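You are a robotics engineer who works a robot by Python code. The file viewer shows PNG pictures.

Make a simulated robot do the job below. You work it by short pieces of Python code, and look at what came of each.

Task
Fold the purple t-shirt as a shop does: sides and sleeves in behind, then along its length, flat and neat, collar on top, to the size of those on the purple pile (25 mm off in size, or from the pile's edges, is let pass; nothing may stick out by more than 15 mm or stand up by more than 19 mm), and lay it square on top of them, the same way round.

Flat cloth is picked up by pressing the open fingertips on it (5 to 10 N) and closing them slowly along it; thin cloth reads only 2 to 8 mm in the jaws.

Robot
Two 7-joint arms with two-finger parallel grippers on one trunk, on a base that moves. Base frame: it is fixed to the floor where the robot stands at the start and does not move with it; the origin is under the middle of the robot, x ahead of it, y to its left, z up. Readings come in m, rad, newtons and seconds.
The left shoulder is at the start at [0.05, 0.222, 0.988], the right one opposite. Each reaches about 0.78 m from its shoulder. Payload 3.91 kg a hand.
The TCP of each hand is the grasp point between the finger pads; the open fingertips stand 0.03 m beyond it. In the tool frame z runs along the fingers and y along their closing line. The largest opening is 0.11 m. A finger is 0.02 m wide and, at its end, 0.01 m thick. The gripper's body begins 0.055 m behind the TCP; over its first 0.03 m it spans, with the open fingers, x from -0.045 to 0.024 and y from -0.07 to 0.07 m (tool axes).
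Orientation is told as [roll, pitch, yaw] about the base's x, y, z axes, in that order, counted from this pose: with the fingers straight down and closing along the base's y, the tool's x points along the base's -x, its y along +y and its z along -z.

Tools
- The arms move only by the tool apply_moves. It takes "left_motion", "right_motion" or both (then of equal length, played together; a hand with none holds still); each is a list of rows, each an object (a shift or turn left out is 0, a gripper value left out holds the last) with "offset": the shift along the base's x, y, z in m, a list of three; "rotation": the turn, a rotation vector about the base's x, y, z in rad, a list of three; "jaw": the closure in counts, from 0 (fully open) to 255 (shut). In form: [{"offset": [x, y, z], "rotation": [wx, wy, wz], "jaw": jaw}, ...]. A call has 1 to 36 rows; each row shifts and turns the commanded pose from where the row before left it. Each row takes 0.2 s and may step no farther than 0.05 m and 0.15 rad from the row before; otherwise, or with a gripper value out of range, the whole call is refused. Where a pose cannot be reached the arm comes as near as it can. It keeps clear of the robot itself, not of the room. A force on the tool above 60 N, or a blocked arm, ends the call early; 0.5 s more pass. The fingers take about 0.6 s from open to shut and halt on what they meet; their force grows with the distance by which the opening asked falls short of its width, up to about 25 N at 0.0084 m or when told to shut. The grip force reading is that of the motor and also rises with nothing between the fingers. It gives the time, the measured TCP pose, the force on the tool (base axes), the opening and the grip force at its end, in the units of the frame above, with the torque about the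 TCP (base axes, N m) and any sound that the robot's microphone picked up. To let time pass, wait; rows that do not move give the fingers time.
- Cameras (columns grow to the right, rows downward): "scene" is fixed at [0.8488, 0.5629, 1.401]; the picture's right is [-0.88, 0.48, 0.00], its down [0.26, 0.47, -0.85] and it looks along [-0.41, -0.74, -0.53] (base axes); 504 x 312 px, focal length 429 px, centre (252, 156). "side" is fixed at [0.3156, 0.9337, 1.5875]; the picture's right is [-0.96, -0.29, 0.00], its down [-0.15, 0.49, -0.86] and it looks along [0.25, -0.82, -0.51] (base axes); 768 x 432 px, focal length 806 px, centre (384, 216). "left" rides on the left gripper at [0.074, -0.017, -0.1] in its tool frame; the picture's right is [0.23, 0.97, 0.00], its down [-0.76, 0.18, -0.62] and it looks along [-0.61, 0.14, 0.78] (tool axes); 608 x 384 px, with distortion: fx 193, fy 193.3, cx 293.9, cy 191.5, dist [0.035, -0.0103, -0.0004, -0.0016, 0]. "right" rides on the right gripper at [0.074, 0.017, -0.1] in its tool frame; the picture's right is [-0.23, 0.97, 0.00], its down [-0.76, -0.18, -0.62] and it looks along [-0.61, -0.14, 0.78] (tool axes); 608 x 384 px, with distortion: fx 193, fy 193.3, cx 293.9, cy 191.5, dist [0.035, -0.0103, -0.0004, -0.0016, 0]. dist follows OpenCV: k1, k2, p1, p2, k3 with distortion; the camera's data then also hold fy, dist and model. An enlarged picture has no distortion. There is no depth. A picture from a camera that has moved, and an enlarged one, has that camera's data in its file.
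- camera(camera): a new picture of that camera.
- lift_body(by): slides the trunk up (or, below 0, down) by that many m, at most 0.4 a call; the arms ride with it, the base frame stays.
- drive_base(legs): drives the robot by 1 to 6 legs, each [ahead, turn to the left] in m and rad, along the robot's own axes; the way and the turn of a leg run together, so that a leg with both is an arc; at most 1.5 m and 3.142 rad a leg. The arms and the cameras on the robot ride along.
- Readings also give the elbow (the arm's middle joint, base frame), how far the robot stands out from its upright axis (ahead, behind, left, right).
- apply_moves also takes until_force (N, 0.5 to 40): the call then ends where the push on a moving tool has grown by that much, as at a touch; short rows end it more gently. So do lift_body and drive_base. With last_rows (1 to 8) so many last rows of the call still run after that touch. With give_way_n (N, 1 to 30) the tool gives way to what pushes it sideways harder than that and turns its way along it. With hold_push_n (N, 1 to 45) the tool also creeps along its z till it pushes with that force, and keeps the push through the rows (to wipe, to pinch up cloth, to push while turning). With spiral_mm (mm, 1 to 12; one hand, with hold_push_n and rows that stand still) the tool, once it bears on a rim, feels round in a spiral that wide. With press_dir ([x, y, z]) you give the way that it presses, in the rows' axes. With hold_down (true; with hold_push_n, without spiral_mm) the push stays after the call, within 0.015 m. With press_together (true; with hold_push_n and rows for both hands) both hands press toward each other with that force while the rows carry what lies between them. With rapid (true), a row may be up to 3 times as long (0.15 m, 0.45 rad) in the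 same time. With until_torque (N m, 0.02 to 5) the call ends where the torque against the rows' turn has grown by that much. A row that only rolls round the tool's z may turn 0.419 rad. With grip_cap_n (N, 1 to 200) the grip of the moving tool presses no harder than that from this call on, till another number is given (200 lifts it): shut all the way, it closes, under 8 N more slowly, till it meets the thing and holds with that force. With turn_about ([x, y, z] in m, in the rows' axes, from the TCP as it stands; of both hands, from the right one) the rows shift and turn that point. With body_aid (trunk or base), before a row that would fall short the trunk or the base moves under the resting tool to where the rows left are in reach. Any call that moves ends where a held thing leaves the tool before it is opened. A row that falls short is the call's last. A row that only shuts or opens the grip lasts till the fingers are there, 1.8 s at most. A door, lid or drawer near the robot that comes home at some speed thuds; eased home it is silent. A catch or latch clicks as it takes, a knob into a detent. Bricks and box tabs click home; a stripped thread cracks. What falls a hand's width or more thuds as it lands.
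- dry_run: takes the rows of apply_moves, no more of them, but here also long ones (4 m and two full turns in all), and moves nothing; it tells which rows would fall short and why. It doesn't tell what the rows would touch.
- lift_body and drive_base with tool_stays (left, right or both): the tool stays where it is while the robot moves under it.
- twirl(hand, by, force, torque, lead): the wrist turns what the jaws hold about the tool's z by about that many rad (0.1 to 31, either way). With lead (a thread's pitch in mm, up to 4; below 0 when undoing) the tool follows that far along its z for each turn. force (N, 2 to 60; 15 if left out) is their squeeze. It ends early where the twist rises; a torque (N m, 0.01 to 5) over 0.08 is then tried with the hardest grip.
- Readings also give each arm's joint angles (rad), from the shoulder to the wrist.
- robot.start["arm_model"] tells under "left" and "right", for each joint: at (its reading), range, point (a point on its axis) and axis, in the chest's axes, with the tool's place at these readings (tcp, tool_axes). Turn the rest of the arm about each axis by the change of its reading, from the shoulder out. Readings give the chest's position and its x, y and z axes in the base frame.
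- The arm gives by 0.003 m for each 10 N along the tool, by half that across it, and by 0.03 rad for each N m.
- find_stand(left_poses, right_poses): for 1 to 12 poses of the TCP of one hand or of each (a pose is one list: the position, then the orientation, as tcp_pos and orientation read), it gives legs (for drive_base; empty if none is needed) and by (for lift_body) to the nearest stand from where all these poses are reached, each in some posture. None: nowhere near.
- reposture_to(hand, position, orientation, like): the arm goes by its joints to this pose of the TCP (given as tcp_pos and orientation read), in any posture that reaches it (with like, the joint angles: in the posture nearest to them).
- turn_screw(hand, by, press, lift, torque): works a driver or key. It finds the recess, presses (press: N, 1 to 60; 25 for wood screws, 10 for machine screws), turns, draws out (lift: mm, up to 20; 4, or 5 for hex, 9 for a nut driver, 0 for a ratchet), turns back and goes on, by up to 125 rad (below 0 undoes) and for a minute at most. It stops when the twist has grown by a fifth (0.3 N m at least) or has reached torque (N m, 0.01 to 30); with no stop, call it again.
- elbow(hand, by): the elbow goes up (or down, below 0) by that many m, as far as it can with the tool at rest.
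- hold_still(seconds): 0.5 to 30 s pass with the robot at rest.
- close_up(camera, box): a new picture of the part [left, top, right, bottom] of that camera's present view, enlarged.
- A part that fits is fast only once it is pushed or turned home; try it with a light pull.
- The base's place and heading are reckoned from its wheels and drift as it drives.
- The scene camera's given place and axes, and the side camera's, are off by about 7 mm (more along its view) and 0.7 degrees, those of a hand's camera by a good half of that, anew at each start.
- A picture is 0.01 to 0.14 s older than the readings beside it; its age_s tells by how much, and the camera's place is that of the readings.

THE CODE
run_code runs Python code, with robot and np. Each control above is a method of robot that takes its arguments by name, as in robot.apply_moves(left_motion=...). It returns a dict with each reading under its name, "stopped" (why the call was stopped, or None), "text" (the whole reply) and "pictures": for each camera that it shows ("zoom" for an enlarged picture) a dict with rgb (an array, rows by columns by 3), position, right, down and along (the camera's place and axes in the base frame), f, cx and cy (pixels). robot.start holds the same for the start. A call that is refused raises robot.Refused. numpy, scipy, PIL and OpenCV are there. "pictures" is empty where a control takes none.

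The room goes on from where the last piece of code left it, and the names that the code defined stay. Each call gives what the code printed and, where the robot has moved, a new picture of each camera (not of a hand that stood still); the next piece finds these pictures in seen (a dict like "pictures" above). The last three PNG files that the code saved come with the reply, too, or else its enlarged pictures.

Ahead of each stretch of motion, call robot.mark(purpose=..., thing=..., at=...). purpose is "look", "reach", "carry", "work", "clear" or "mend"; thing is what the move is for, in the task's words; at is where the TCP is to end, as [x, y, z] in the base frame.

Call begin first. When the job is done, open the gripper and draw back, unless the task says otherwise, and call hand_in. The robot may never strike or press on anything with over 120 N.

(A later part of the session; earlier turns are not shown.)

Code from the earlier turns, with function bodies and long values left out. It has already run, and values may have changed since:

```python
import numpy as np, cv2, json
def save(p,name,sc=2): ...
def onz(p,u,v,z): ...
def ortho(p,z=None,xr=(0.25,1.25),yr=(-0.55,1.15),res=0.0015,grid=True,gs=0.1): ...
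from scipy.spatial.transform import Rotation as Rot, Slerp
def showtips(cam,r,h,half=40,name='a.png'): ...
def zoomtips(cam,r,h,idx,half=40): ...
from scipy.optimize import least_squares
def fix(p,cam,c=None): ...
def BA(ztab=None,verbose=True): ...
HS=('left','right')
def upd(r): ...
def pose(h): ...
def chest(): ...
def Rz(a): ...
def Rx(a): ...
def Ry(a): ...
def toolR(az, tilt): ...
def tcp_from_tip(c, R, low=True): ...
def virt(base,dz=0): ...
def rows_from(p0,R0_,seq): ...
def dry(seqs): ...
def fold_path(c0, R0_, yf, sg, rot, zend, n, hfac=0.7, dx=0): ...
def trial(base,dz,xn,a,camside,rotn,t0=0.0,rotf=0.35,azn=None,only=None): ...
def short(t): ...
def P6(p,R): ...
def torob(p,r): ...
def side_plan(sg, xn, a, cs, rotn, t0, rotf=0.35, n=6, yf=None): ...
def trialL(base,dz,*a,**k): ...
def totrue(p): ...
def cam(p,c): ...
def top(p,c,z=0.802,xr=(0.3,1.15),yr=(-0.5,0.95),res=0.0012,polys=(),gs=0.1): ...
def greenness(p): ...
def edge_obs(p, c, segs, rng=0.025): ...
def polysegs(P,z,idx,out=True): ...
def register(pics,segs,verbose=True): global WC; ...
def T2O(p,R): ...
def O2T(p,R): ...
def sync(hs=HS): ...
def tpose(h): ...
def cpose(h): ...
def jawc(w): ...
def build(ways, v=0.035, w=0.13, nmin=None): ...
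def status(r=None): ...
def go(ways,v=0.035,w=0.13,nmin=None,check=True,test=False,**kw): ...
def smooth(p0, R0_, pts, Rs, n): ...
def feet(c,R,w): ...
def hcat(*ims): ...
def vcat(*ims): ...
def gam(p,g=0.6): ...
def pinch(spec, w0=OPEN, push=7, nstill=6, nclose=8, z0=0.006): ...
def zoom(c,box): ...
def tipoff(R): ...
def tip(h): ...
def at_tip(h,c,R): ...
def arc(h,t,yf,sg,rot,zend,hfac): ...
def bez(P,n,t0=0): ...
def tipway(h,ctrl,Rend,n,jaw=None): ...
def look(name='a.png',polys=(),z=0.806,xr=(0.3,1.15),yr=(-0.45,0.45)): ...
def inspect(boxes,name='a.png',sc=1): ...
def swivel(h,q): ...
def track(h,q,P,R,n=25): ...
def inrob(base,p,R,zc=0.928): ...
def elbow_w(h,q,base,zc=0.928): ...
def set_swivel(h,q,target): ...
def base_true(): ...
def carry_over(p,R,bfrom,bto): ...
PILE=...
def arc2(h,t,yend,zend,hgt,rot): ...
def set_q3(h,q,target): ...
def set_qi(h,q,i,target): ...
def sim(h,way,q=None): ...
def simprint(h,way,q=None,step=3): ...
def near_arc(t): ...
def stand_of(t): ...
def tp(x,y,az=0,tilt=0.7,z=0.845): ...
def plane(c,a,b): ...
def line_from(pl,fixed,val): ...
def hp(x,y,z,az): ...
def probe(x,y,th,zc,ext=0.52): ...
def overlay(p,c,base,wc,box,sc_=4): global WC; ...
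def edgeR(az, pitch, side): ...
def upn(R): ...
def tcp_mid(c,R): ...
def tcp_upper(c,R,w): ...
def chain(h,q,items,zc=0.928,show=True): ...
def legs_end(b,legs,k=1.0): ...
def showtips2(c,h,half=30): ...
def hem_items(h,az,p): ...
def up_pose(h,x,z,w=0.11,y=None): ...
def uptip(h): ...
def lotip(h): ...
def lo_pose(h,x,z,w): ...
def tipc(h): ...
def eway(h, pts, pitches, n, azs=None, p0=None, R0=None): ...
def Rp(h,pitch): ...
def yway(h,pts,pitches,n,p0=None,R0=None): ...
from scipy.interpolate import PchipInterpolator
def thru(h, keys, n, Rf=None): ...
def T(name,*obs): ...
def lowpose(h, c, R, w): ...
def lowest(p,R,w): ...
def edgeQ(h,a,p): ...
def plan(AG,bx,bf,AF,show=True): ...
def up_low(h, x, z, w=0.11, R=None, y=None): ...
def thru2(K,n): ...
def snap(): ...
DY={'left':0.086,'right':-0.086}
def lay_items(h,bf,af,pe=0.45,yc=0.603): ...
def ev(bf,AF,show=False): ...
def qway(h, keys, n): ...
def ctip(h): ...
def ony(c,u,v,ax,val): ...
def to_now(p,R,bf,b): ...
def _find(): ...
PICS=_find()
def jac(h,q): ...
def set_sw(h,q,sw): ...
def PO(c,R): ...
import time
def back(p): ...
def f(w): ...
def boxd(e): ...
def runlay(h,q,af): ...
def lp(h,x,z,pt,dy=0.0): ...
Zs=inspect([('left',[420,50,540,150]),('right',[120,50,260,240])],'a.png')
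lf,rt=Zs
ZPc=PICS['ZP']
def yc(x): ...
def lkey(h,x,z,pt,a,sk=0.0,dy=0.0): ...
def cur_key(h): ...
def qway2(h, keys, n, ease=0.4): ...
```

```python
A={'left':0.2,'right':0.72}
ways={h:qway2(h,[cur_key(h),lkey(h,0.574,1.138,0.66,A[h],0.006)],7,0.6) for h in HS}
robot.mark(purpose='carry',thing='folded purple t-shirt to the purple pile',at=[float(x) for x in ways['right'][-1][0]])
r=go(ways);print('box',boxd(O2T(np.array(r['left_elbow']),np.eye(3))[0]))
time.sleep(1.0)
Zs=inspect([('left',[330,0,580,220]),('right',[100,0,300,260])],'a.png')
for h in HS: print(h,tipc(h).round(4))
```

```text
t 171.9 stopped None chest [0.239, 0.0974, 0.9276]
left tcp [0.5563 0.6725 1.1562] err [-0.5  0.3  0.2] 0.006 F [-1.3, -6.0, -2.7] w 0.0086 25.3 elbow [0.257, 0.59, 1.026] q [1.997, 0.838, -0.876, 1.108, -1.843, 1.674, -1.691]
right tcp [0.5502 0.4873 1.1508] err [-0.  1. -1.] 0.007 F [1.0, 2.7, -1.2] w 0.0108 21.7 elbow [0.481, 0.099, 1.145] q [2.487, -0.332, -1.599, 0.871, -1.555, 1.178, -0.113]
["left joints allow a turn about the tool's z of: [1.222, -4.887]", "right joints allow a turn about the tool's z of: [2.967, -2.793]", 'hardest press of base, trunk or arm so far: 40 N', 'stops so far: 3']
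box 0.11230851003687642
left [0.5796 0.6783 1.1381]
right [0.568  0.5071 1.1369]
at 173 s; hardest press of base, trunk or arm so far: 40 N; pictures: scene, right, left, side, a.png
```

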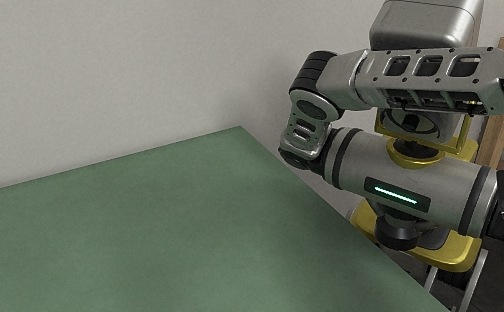

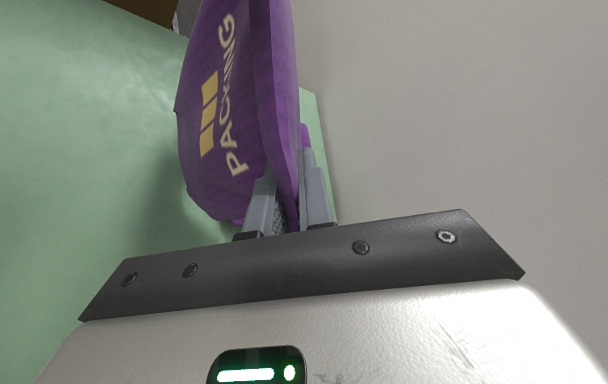

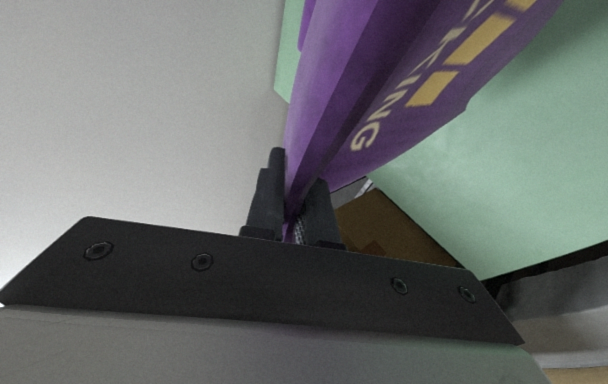

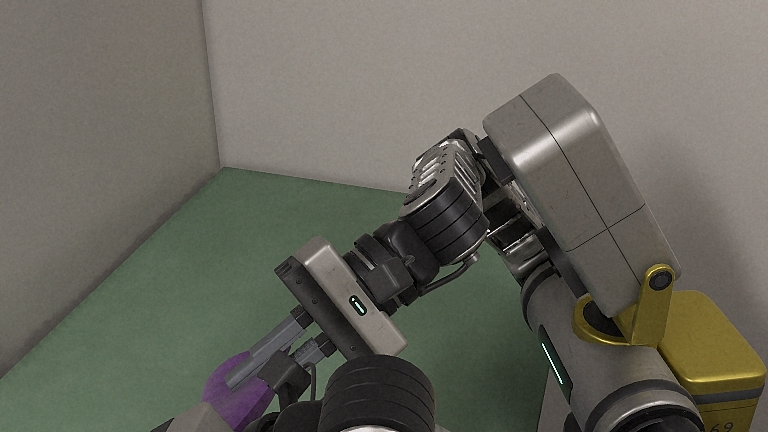

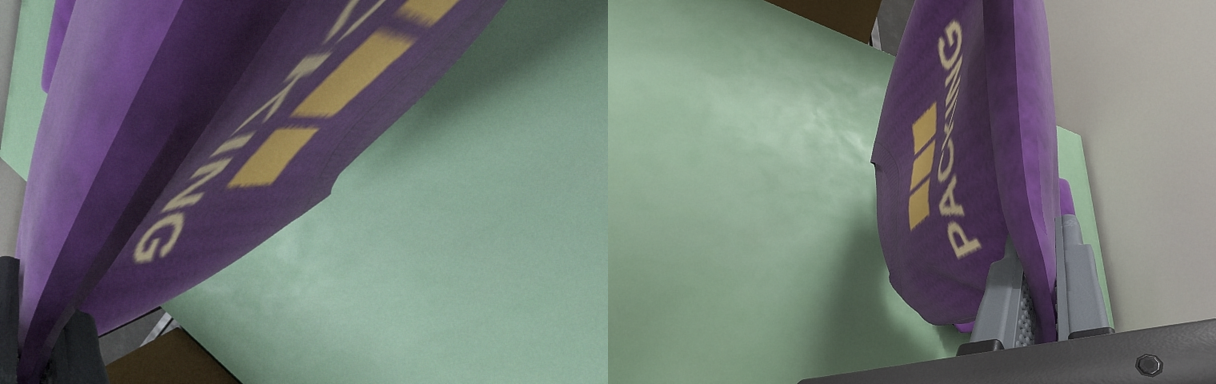

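```python
lf,rt=Zs
T('neck L',(lf,330,194),(rt,870-608,161))
T('box L outer fold side',(lf,227,188),(rt,935-608,102))
T('box L outer collar side',(lf,274,183),(rt,912-608,125))
for z in (0.87,0.885,0.90): print(z,'neck R',onz(rt,889-608,278,z).round(3),'shoulder R',onz(rt,930-608,322,z).round(3))
print('pile corner',onz(rt,965-608,331,0.825).round(3))
```

```text
neck L (array([0.56178312, 0.6584577 , 0.89474694]), [array([-0.3, -0.4]), array([-0.3, -0.1])])
box L outer fold side (array([0.57587253, 0.64639645, 1.03153461]), [array([-1.1, -1.2]), array([-1. , -0.4])])
box L outer collar side (array([0.56844913, 0.64298719, 0.9996818 ]), [array([-1.1, -1.3]), array([-1.1, -0.5])])
0.87 neck R [0.573 0.531 0.87 ] shoulder R [0.612 0.473 0.87 ]
0.885 neck R [0.568 0.529 0.885] shoulder R [0.606 0.473 0.885]
0.9 neck R [0.564 0.527 0.9  ] shoulder R [0.6   0.474 0.9  ]
pile corner [0.679 0.45  0.825]
at 173 s; hardest press of base, trunk or arm so far: 40 N; pictures: none, as the robot has not moved
```

```python
ways={}
for h in HS:
    a=A[h];K=[cur_key(h),lkey(h,0.605,1.107,0.66,a,0.005),lkey(h,0.648,1.078,0.64,a+0.01,0.003),lkey(h,0.698,1.048,0.61,a+0.03,0.001)]
    ways[h]=qway2(h,K,14,0.3)
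print('box',min(boxd(s[2]) for s in sim('left',ways['left'])).round(3))
robot.mark(purpose='carry',thing='lay the folded purple t-shirt on the purple pile',at=[float(x) for x in ways['right'][-1][0]])
r=go(ways)
def handtop(z=0.84,xr=(0.52,0.85),yr=(0.38,0.82),res=0.0007,name='b.png'):
    pl=robot.camera(camera='left')['pictures']['left'];pr=robot.camera(camera='right')['pictures']['right']
    save(hcat(top(pl,'left',z,xr,yr,res,(PILE,),0.05),top(pr,'right',z,xr,yr,res,(PILE,),0.05)),name,1);return pl,pr
pl,pr=handtop(0.832)
Zs=inspect([('left',[330,0,608,260]),('right',[0,0,300,260])],'a.png')
```

```text
box 0.112
t 175.8 stopped None chest [0.2389, 0.0973, 0.9277]
left tcp [0.675  0.6756 1.0642] err [-0.1 -0.  -0.5] 0.005 F [-3.3, -3.2, -1.2] w 0.0086 24.8 elbow [0.304, 0.586, 0.982] q [1.758, 0.73, -0.941, 1.086, -1.95, 1.323, -1.621]
right tcp [0.6787 0.4903 1.0602] err [-0.4  0.3 -0.4] 0.003 F [1.1, 4.6, -0.5] w 0.0108 21.9 elbow [0.561, 0.083, 1.104] q [2.236, -0.157, -1.789, 1.04, -1.765, 0.888, -0.066]
["left joints allow a turn about the tool's z of: [1.396, -4.887]", "right joints allow a turn about the tool's z of: [3.142, -2.967]", 'hardest press of base, trunk or arm so far: 40 N', 'stops so far: 3']
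at 178 s; hardest press of base, trunk or arm so far: 40 N; pictures: scene, right, left, side, b.png, a.png
```

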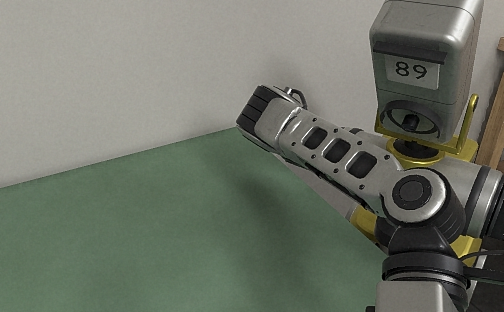

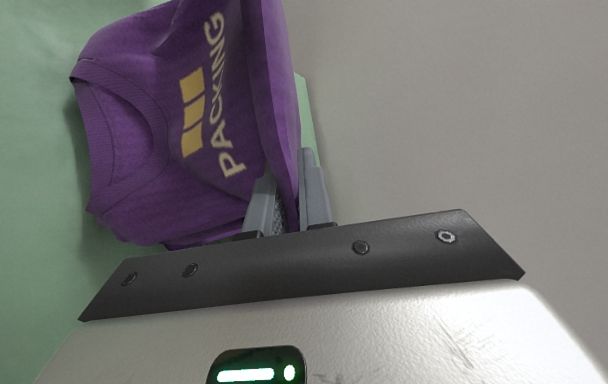

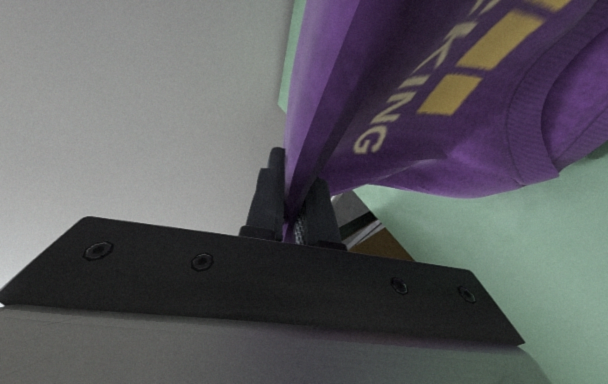

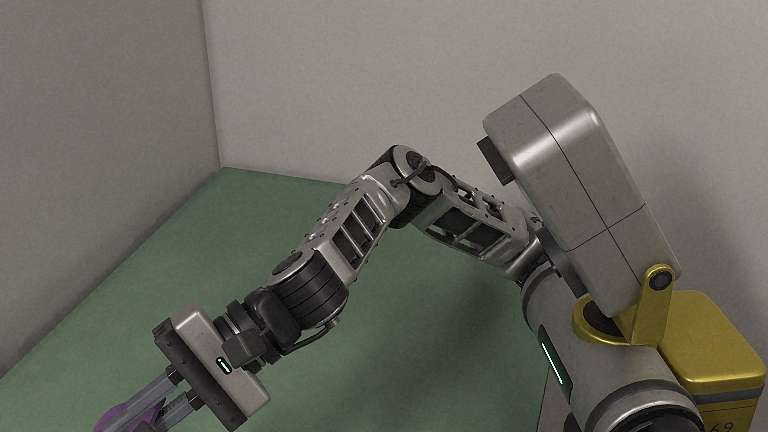

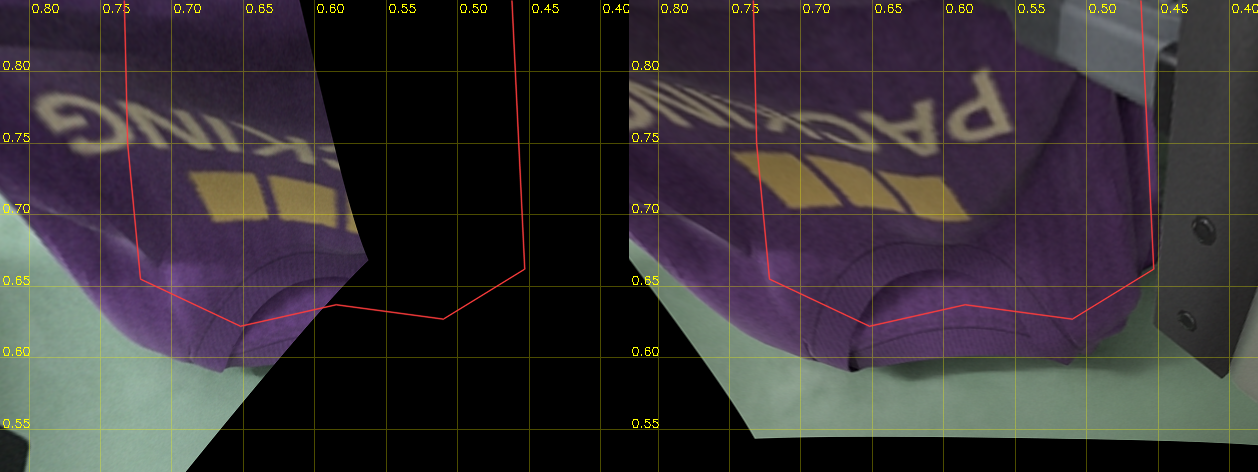

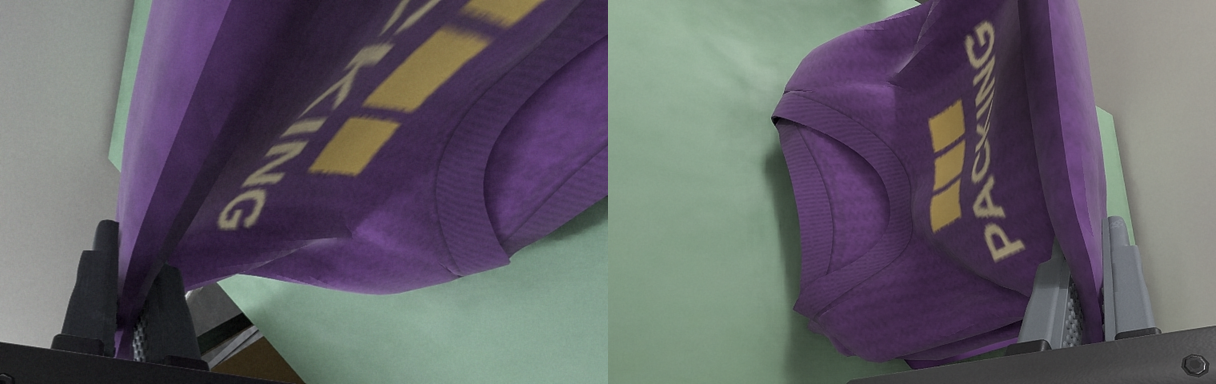

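```python
lf,rt=Zs
T('tip L',(lf,509,262),(rt,772-608,120))
T('collar seam L',(lf,460,276),(rt,785-608,93))
ways={}
for h in HS:
    a=A[h]+0.03;K=[cur_key(h),lkey(h,0.745,1.042,0.57,a+0.02,0.001)]
    ways[h]=qway2(h,K,7,0.4)
robot.mark(purpose='carry',thing='lay the folded purple t-shirt on the purple pile',at=[float(x) for x in ways['right'][-1][0]])
r=go(ways)
pl,pr=handtop(0.835)
Zs=inspect([('left',[330,0,608,260]),('right',[0,0,300,260])],'a.png')
```

```text
tip L (array([0.58979785, 0.66599419, 0.82609053]), [array([-0.6, -0.9]), array([-1.1, -0.5])])
collar seam L (array([0.59781966, 0.68324194, 0.84042603]), [array([-0.5, -0.8]), array([-0.9, -0.5])])
t 180.4 stopped None chest [0.239, 0.0973, 0.9276]
left tcp [0.7213 0.6768 1.058 ] err [-0.2  0.1  0.3] 0.008 F [-1.7, -4.1, -2.5] w 0.0086 24.8 elbow [0.338, 0.567, 0.989] q [1.768, 0.599, -0.967, 0.897, -1.993, 1.211, -1.667]
right tcp [0.7259 0.4917 1.0526] err [ 0.   0.5 -1. ] 0.004 F [-0.2, 3.6, 0.0] w 0.0108 22.0 elbow [0.575, 0.086, 1.086] q [2.159, -0.145, -1.813, 0.941, -1.787, 0.799, -0.176]
["left joints allow a turn about the tool's z of: [1.396, -4.887]", "right joints allow a turn about the tool's z of: [3.316, -2.793]", 'hardest press of base, trunk or arm so far: 40 N', 'stops so far: 3']
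at 183 s; hardest press of base, trunk or arm so far: 40 N; pictures: scene, right, left, side, b.png, a.png
```

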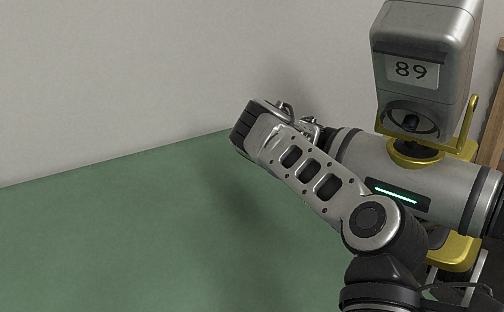

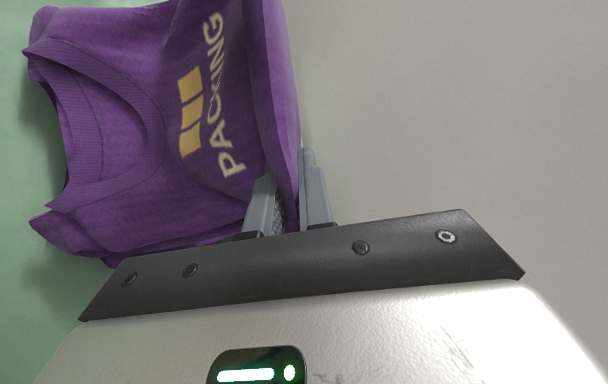

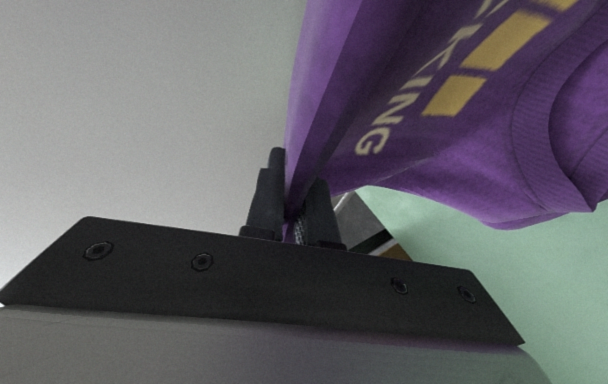

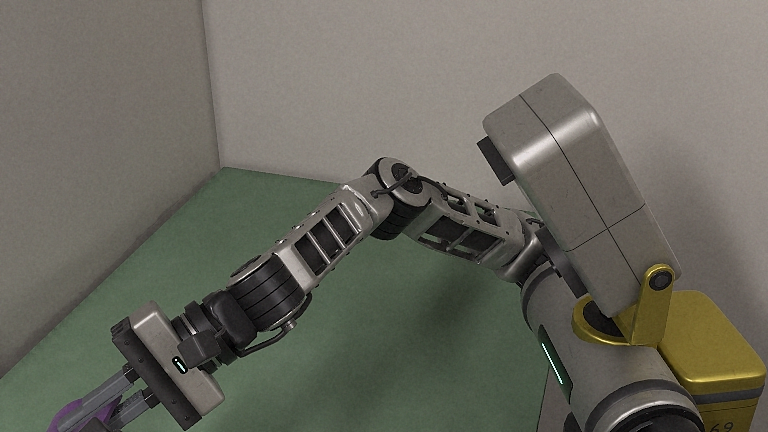

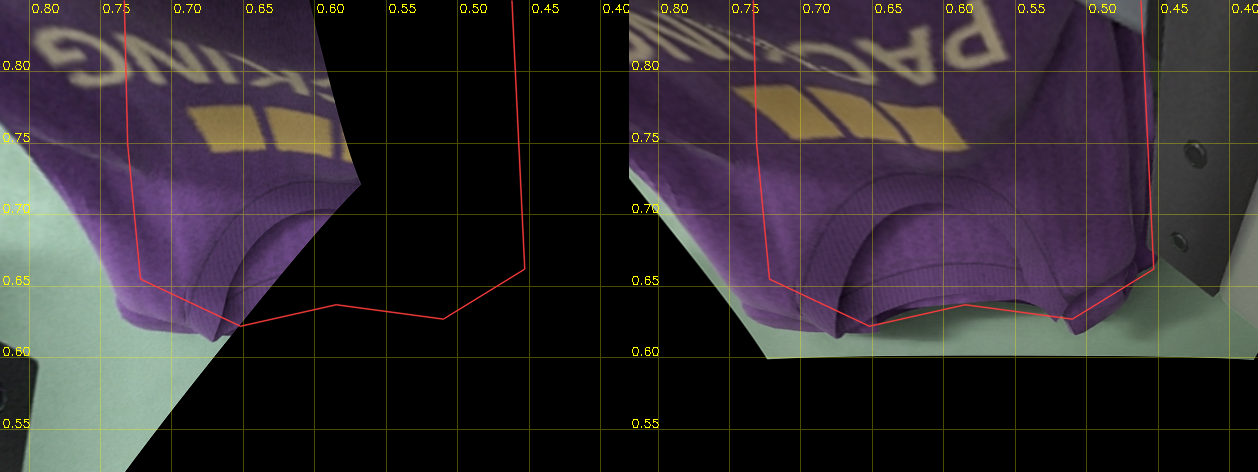

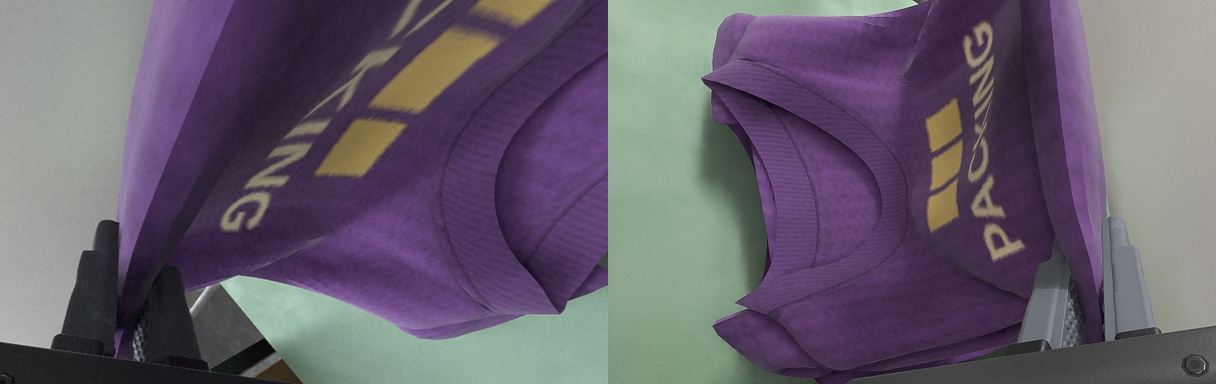

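```python
Zs=inspect([('left',[440,130,608,260]),('right',[10,0,130,110]),('right',[15,165,150,285]),('right',[100,180,270,280])],'a.png')
```

```text
at 188 s; hardest press of base, trunk or arm so far: 40 N; pictures: a.png
```

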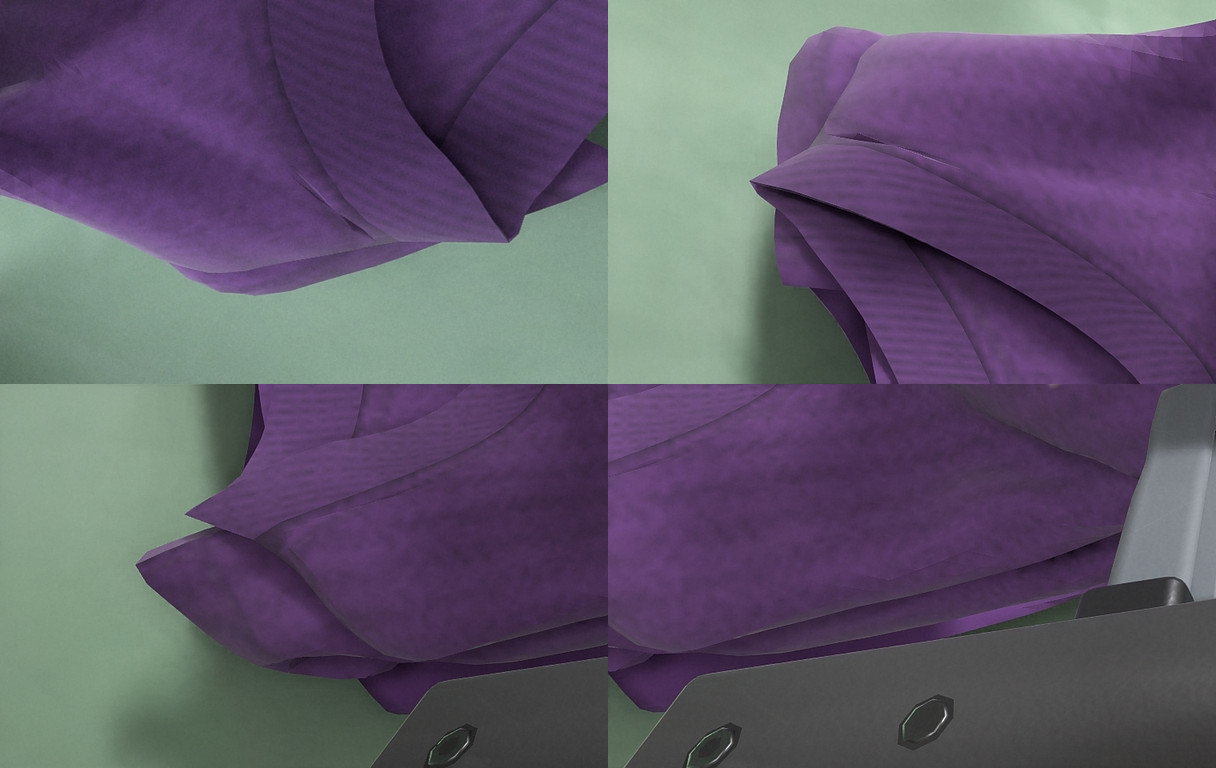

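```python
lf,r1,r2,r3=Zs
T('tip L',(lf,509,241),(r1,750-608,182))
T('neck seam L',(lf,365,236),(r1,827-608,135))
T('shoulder L',(lf,205,270),(r1,885-608,36))
T('hem L',(lf,240,294),(r1,835-608,27))
for z in (0.84,0.855,0.87):
    print(z,'tip R',onz(r2,185,514-384,z).round(3),'hem R point',onz(r2,136,565-384,z).round(3),'shoulder R',onz(r2,385,657-384,z).round(3),'hem notch',onz(r1,782-608,284,z).round(3))
print('pile corner',onz(r2,385,713-384,0.825).round(3))
```

```text
tip L (array([0.61342112, 0.66806253, 0.84507517]), [array([-1. , -2.1]), array([-3.4, -2. ])])
neck seam L (array([0.62805088, 0.68516892, 0.85222808]), [array([0.5, 0.8]), array([1.1, 0.7])])
shoulder L (array([0.63935624, 0.71885262, 0.86080988]), [array([-0.2, -0.7]), array([-1.2, -1. ])])
hem L (array([0.62901229, 0.71832302, 0.85737299]), [array([-1.2, -3.6]), array([-6.1, -5. ])])
0.84 tip R [0.625 0.52  0.84 ] hem R point [0.616 0.507 0.84 ] shoulder R [0.665 0.469 0.84 ] hem notch [0.619 0.642 0.84 ]
0.855 tip R [0.626 0.518 0.855] hem R point [0.617 0.505 0.855] shoulder R [0.664 0.47  0.855] hem notch [0.62  0.634 0.855]
0.87 tip R [0.626 0.516 0.87 ] hem R point [0.618 0.504 0.87 ] shoulder R [0.662 0.47  0.87 ] hem notch [0.621 0.625 0.87 ]
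pile corner [0.666 0.45  0.825]
at 188 s; hardest press of base, trunk or arm so far: 40 N; pictures: none, as the robot has not moved
```

```python
a=gam(PICS['zp'])['rgb'];b_=gam(PICS['P2.left'])['rgb'][150:260,150:310];c_=gam(PICS['P3.right'])['rgb'][0:384,0:260]
d_=gam(PICS['zl1'])['rgb'];e_=gam(PICS['zl'])['rgb']
save(vcat(hcat(cv2.resize(a,None,fx=1.4,fy=1.4),cv2.resize(b_,None,fx=4.5,fy=4.5,interpolation=cv2.INTER_CUBIC)),hcat(d_,e_,c_)),'a.png',1)
```

```text
at 188 s; hardest press of base, trunk or arm so far: 40 N; pictures: a.png
```

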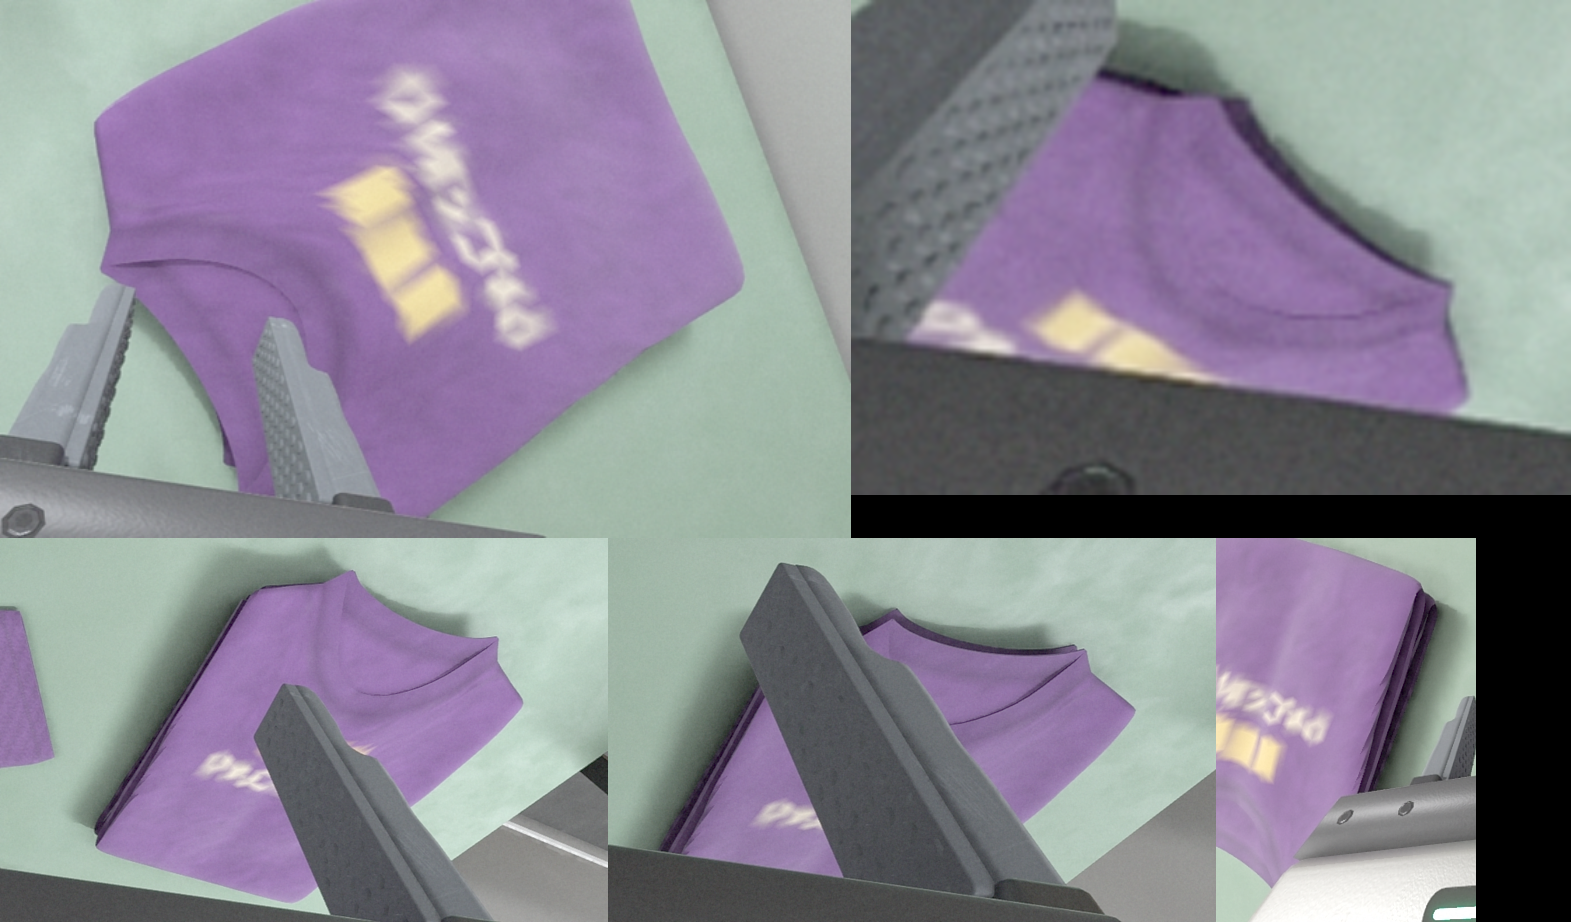

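```python
ways={}
for h in HS:
    a=A[h];K=[cur_key(h),lkey(h,0.685,1.088,0.62,a+0.02,0.003),lkey(h,0.62,1.13,0.66,a,0.006,-0.002)]
    ways[h]=qway2(h,K,11,0.5)
print('box',min(boxd(s[2]) for s in sim('left',ways['left'])).round(3))
robot.mark(purpose='mend',thing='collar end of the folded purple t-shirt',at=[float(x) for x in ways['right'][-1][0]])
r=go(ways);time.sleep(1.0)
pl,pr=handtop(0.825)
Zs=inspect([('left',[330,0,580,220]),('right',[100,0,300,260])],'a.png')
for h in HS: print(h,tipc(h).round(4))
```

```text
box 0.143
t 191.3 stopped None chest [0.239, 0.0974, 0.9276]
left tcp [0.6024 0.6718 1.1475] err [-0.4  0.  -0.5] 0.007 F [0.4, -3.9, -3.4] w 0.0086 24.7 elbow [0.284, 0.58, 1.031] q [1.986, 0.744, -0.923, 1.002, -1.88, 1.581, -1.705]
right tcp [0.5957 0.4861 1.1425] err [-0.5  0.1 -1.3] 0.006 F [1.5, 3.8, -1.0] w 0.0108 21.5 elbow [0.505, 0.097, 1.135] q [2.409, -0.284, -1.618, 0.859, -1.587, 1.129, -0.175]
["left joints allow a turn about the tool's z of: [1.222, -4.887]", "right joints allow a turn about the tool's z of: [3.142, -2.793]", 'hardest press of base, trunk or arm so far: 40 N', 'stops so far: 3']
left [0.6257 0.6779 1.1296]
right [0.6134 0.5059 1.1286]
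at 192 s; hardest press of base, trunk or arm so far: 40 N; pictures: scene, right, left, side, b.png, a.png
```

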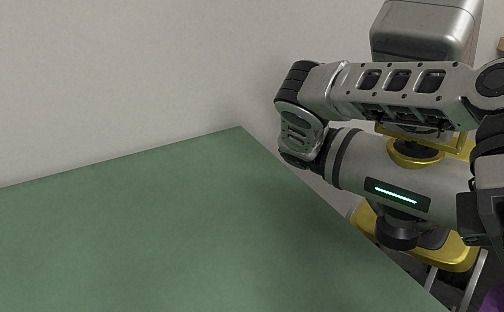

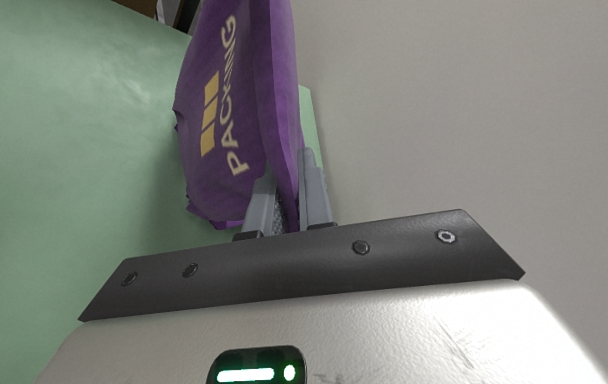

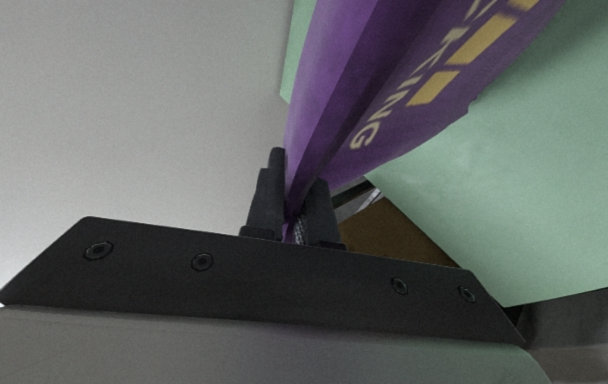

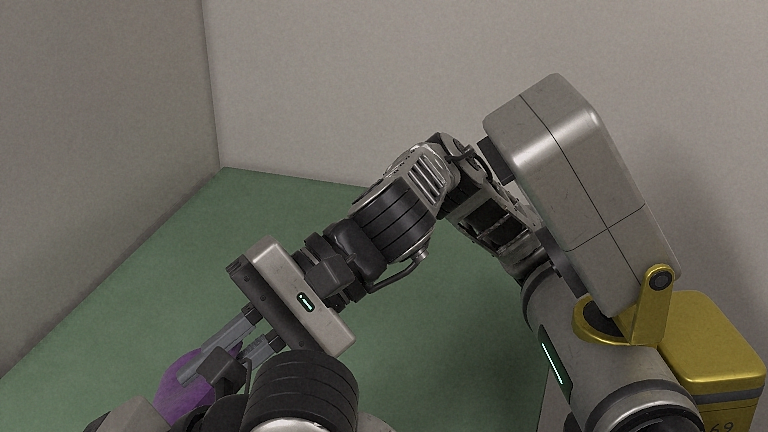

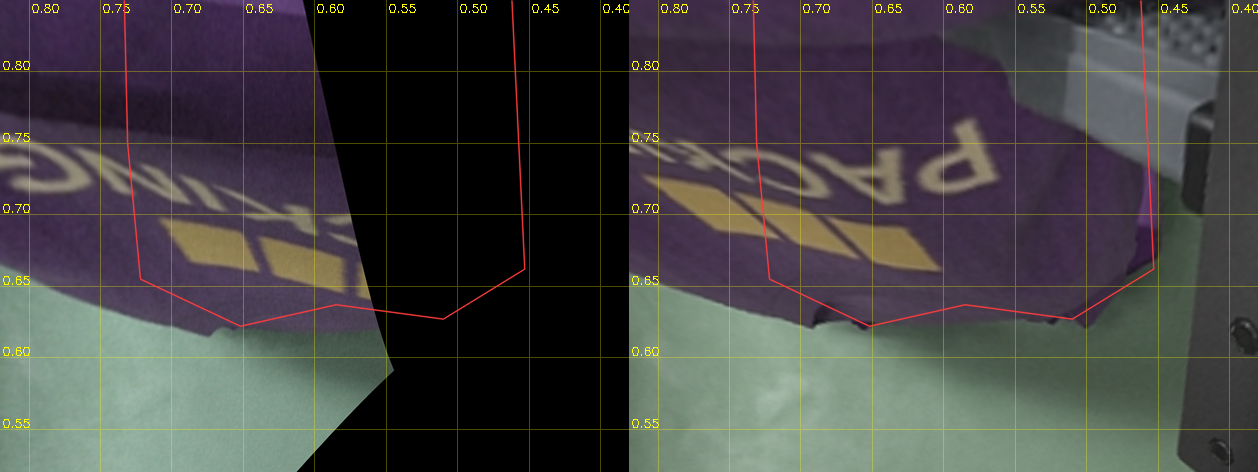

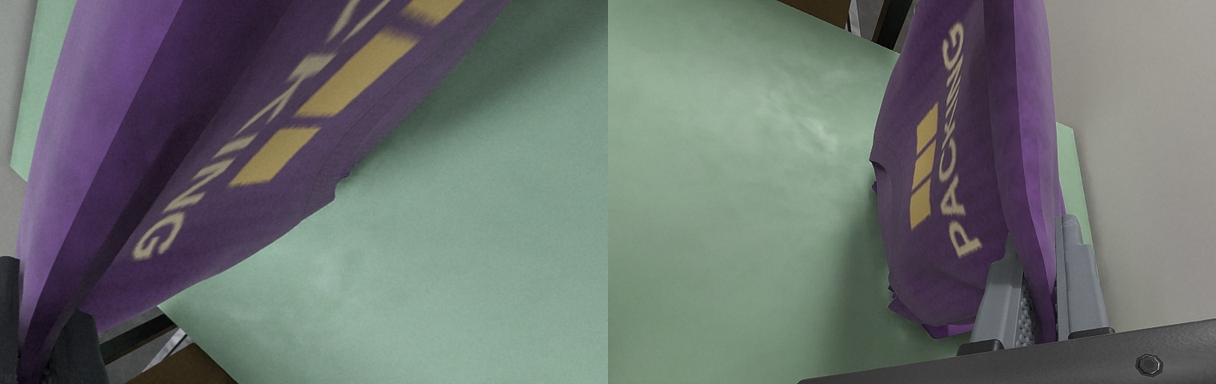

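```python
Zs=inspect([('right',[165,175,255,240]),('right',[155,90,215,145])],'a.png')
Zs=[gam(z) for z in Zs];save(hcat(*[z['rgb'] for z in Zs]),'a.png',1)
```

```text
at 192 s; hardest press of base, trunk or arm so far: 40 N; pictures: a.png
```

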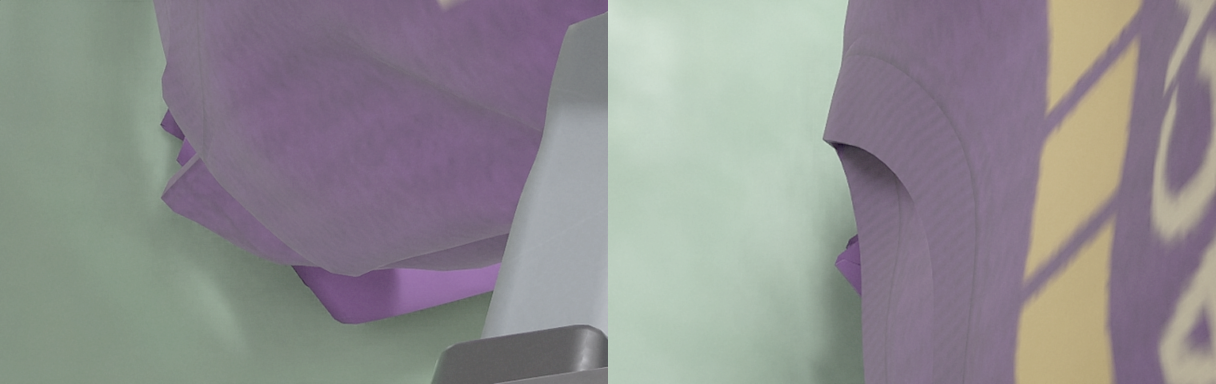

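```python
ways={h:qway2(h,[cur_key(h),lkey(h,0.615,1.155,0.64,A[h],0.006,-0.002)],3,0.5) for h in HS}
robot.mark(purpose='mend',thing='collar end of the folded purple t-shirt',at=[float(x) for x in ways['right'][-1][0]])
r=go(ways);time.sleep(0.8)
pl,pr=handtop(0.825)
Zs=inspect([('left',[400,40,560,180]),('right',[150,80,270,240])],'a.png')
for h in HS: print(h,tipc(h).round(4))
```

```text
t 193.1 stopped None chest [0.2391, 0.0973, 0.9276]
left tcp [0.5974 0.6715 1.1722] err [-0.  -0.1 -0.4] 0.004 F [-2.4, -6.5, -2.8] w 0.0086 25.1 elbow [0.288, 0.57, 1.05] q [2.058, 0.698, -0.927, 0.902, -1.888, 1.602, -1.745]
right tcp [0.5904 0.486  1.1675] err [-0.5  0.2 -1. ] 0.006 F [1.7, 4.0, -0.8] w 0.0108 21.8 elbow [0.49, 0.104, 1.137] q [2.438, -0.333, -1.588, 0.735, -1.562, 1.164, -0.258]
["left joints allow a turn about the tool's z of: [1.222, -4.887]", "right joints allow a turn about the tool's z of: [3.142, -2.618]", 'hardest press of base, trunk or arm so far: 40 N', 'stops so far: 3']
left [0.6209 0.6775 1.1546]
right [0.6084 0.5057 1.1539]
at 194 s; hardest press of base, trunk or arm so far: 40 N; pictures: scene, right, left, side, b.png, a.png
```

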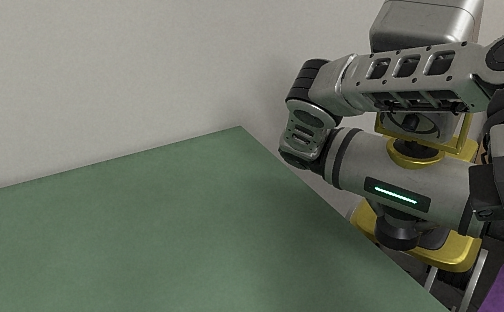

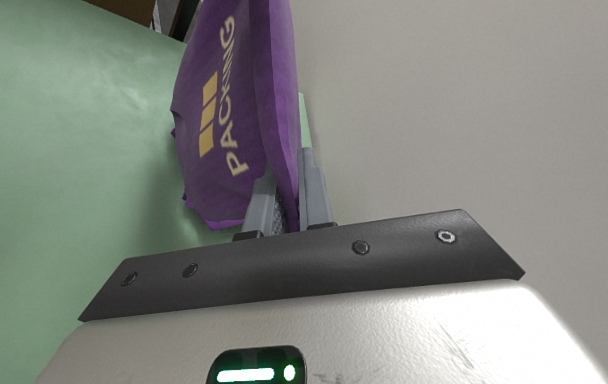

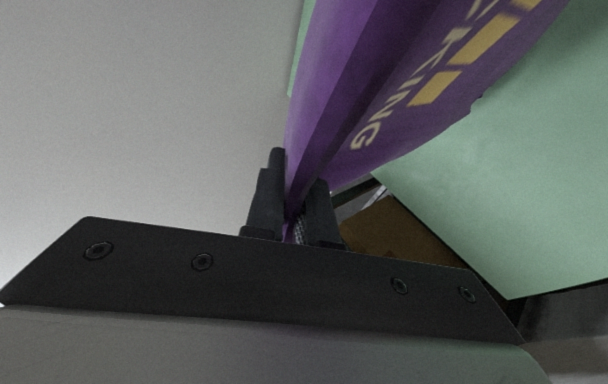

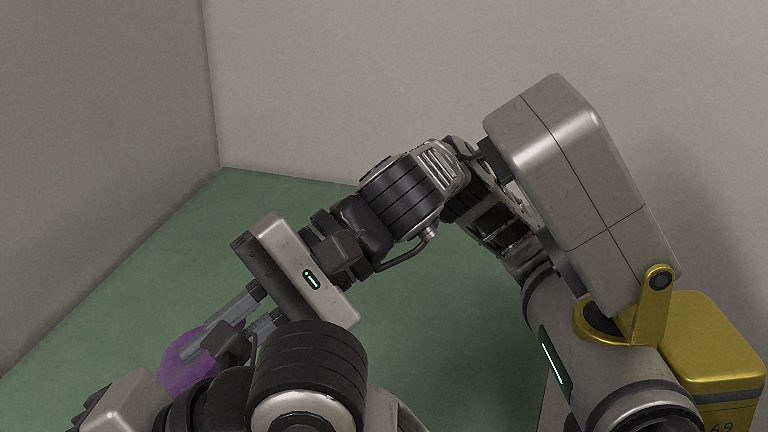

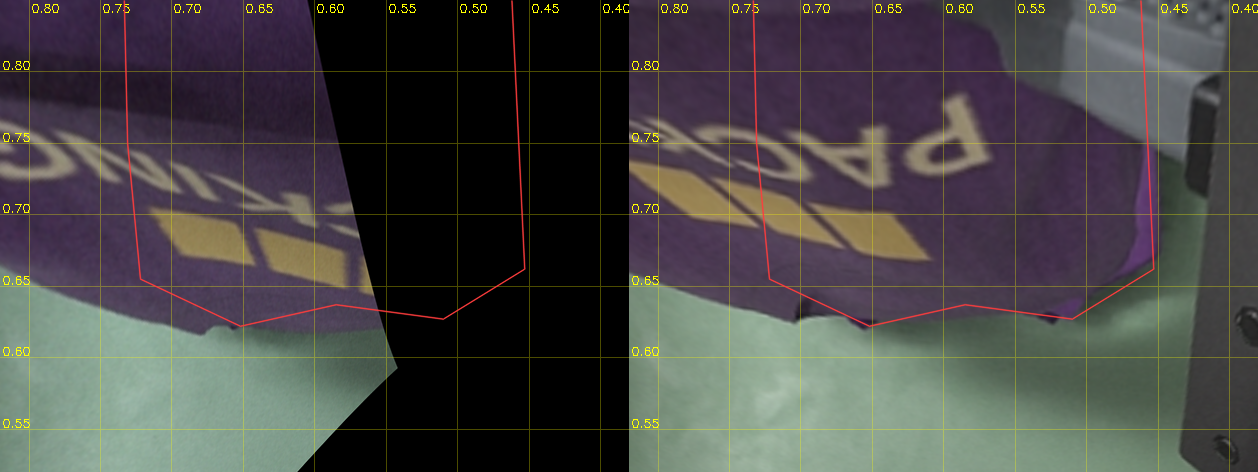

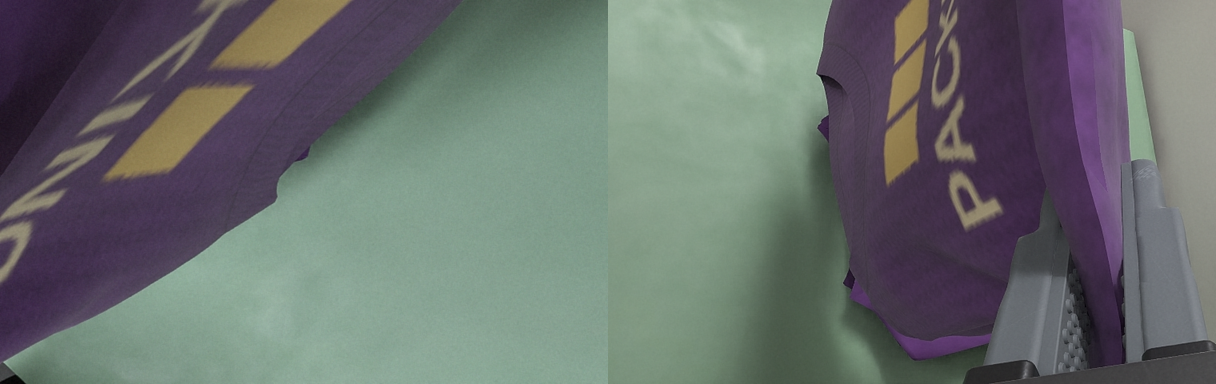

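```python
ways={}
for h in HS:
    a=A[h];K=[cur_key(h),lkey(h,0.618,1.128,0.66,a,0.005,-0.004),lkey(h,0.635,1.105,0.66,a,0.005,-0.004),lkey(h,0.676,1.077,0.64,a+0.01,0.003,-0.004),lkey(h,0.722,1.047,0.61,a+0.03,0.001,-0.004)]
    ways[h]=qway2(h,K,15,0.25)
robot.mark(purpose='carry',thing='lay the folded purple t-shirt on the purple pile',at=[float(x) for x in ways['right'][-1][0]])
r=go(ways)
pl,pr=handtop(0.845)
Zs=inspect([('left',[330,0,608,260]),('right',[0,0,300,260])],'a.png')
```

```text
t 197.3 stopped None chest [0.2389, 0.0973, 0.9277]
left tcp [0.6988 0.6722 1.0637] err [-0.2 -0.3 -0. ] 0.002 F [-2.0, -3.4, -0.9] w 0.0086 24.9 elbow [0.323, 0.575, 0.991] q [1.785, 0.654, -0.977, 0.977, -1.957, 1.286, -1.648]
right tcp [0.7018 0.4874 1.0593] err [-1.2  0.5 -0.3] 0.005 F [-0.4, 4.1, 0.4] w 0.0108 21.7 elbow [0.57, 0.0829, 1.095] q [2.194, -0.143, -1.772, 0.988, -1.766, 0.88, -0.141]
["left joints allow a turn about the tool's z of: [1.396, -4.887]", "right joints allow a turn about the tool's z of: [3.491, -2.793]", 'hardest press of base, trunk or arm so far: 40 N', 'stops so far: 3']
at 198 s; hardest press of base, trunk or arm so far: 40 N; pictures: scene, right, left, side, b.png, a.png
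```

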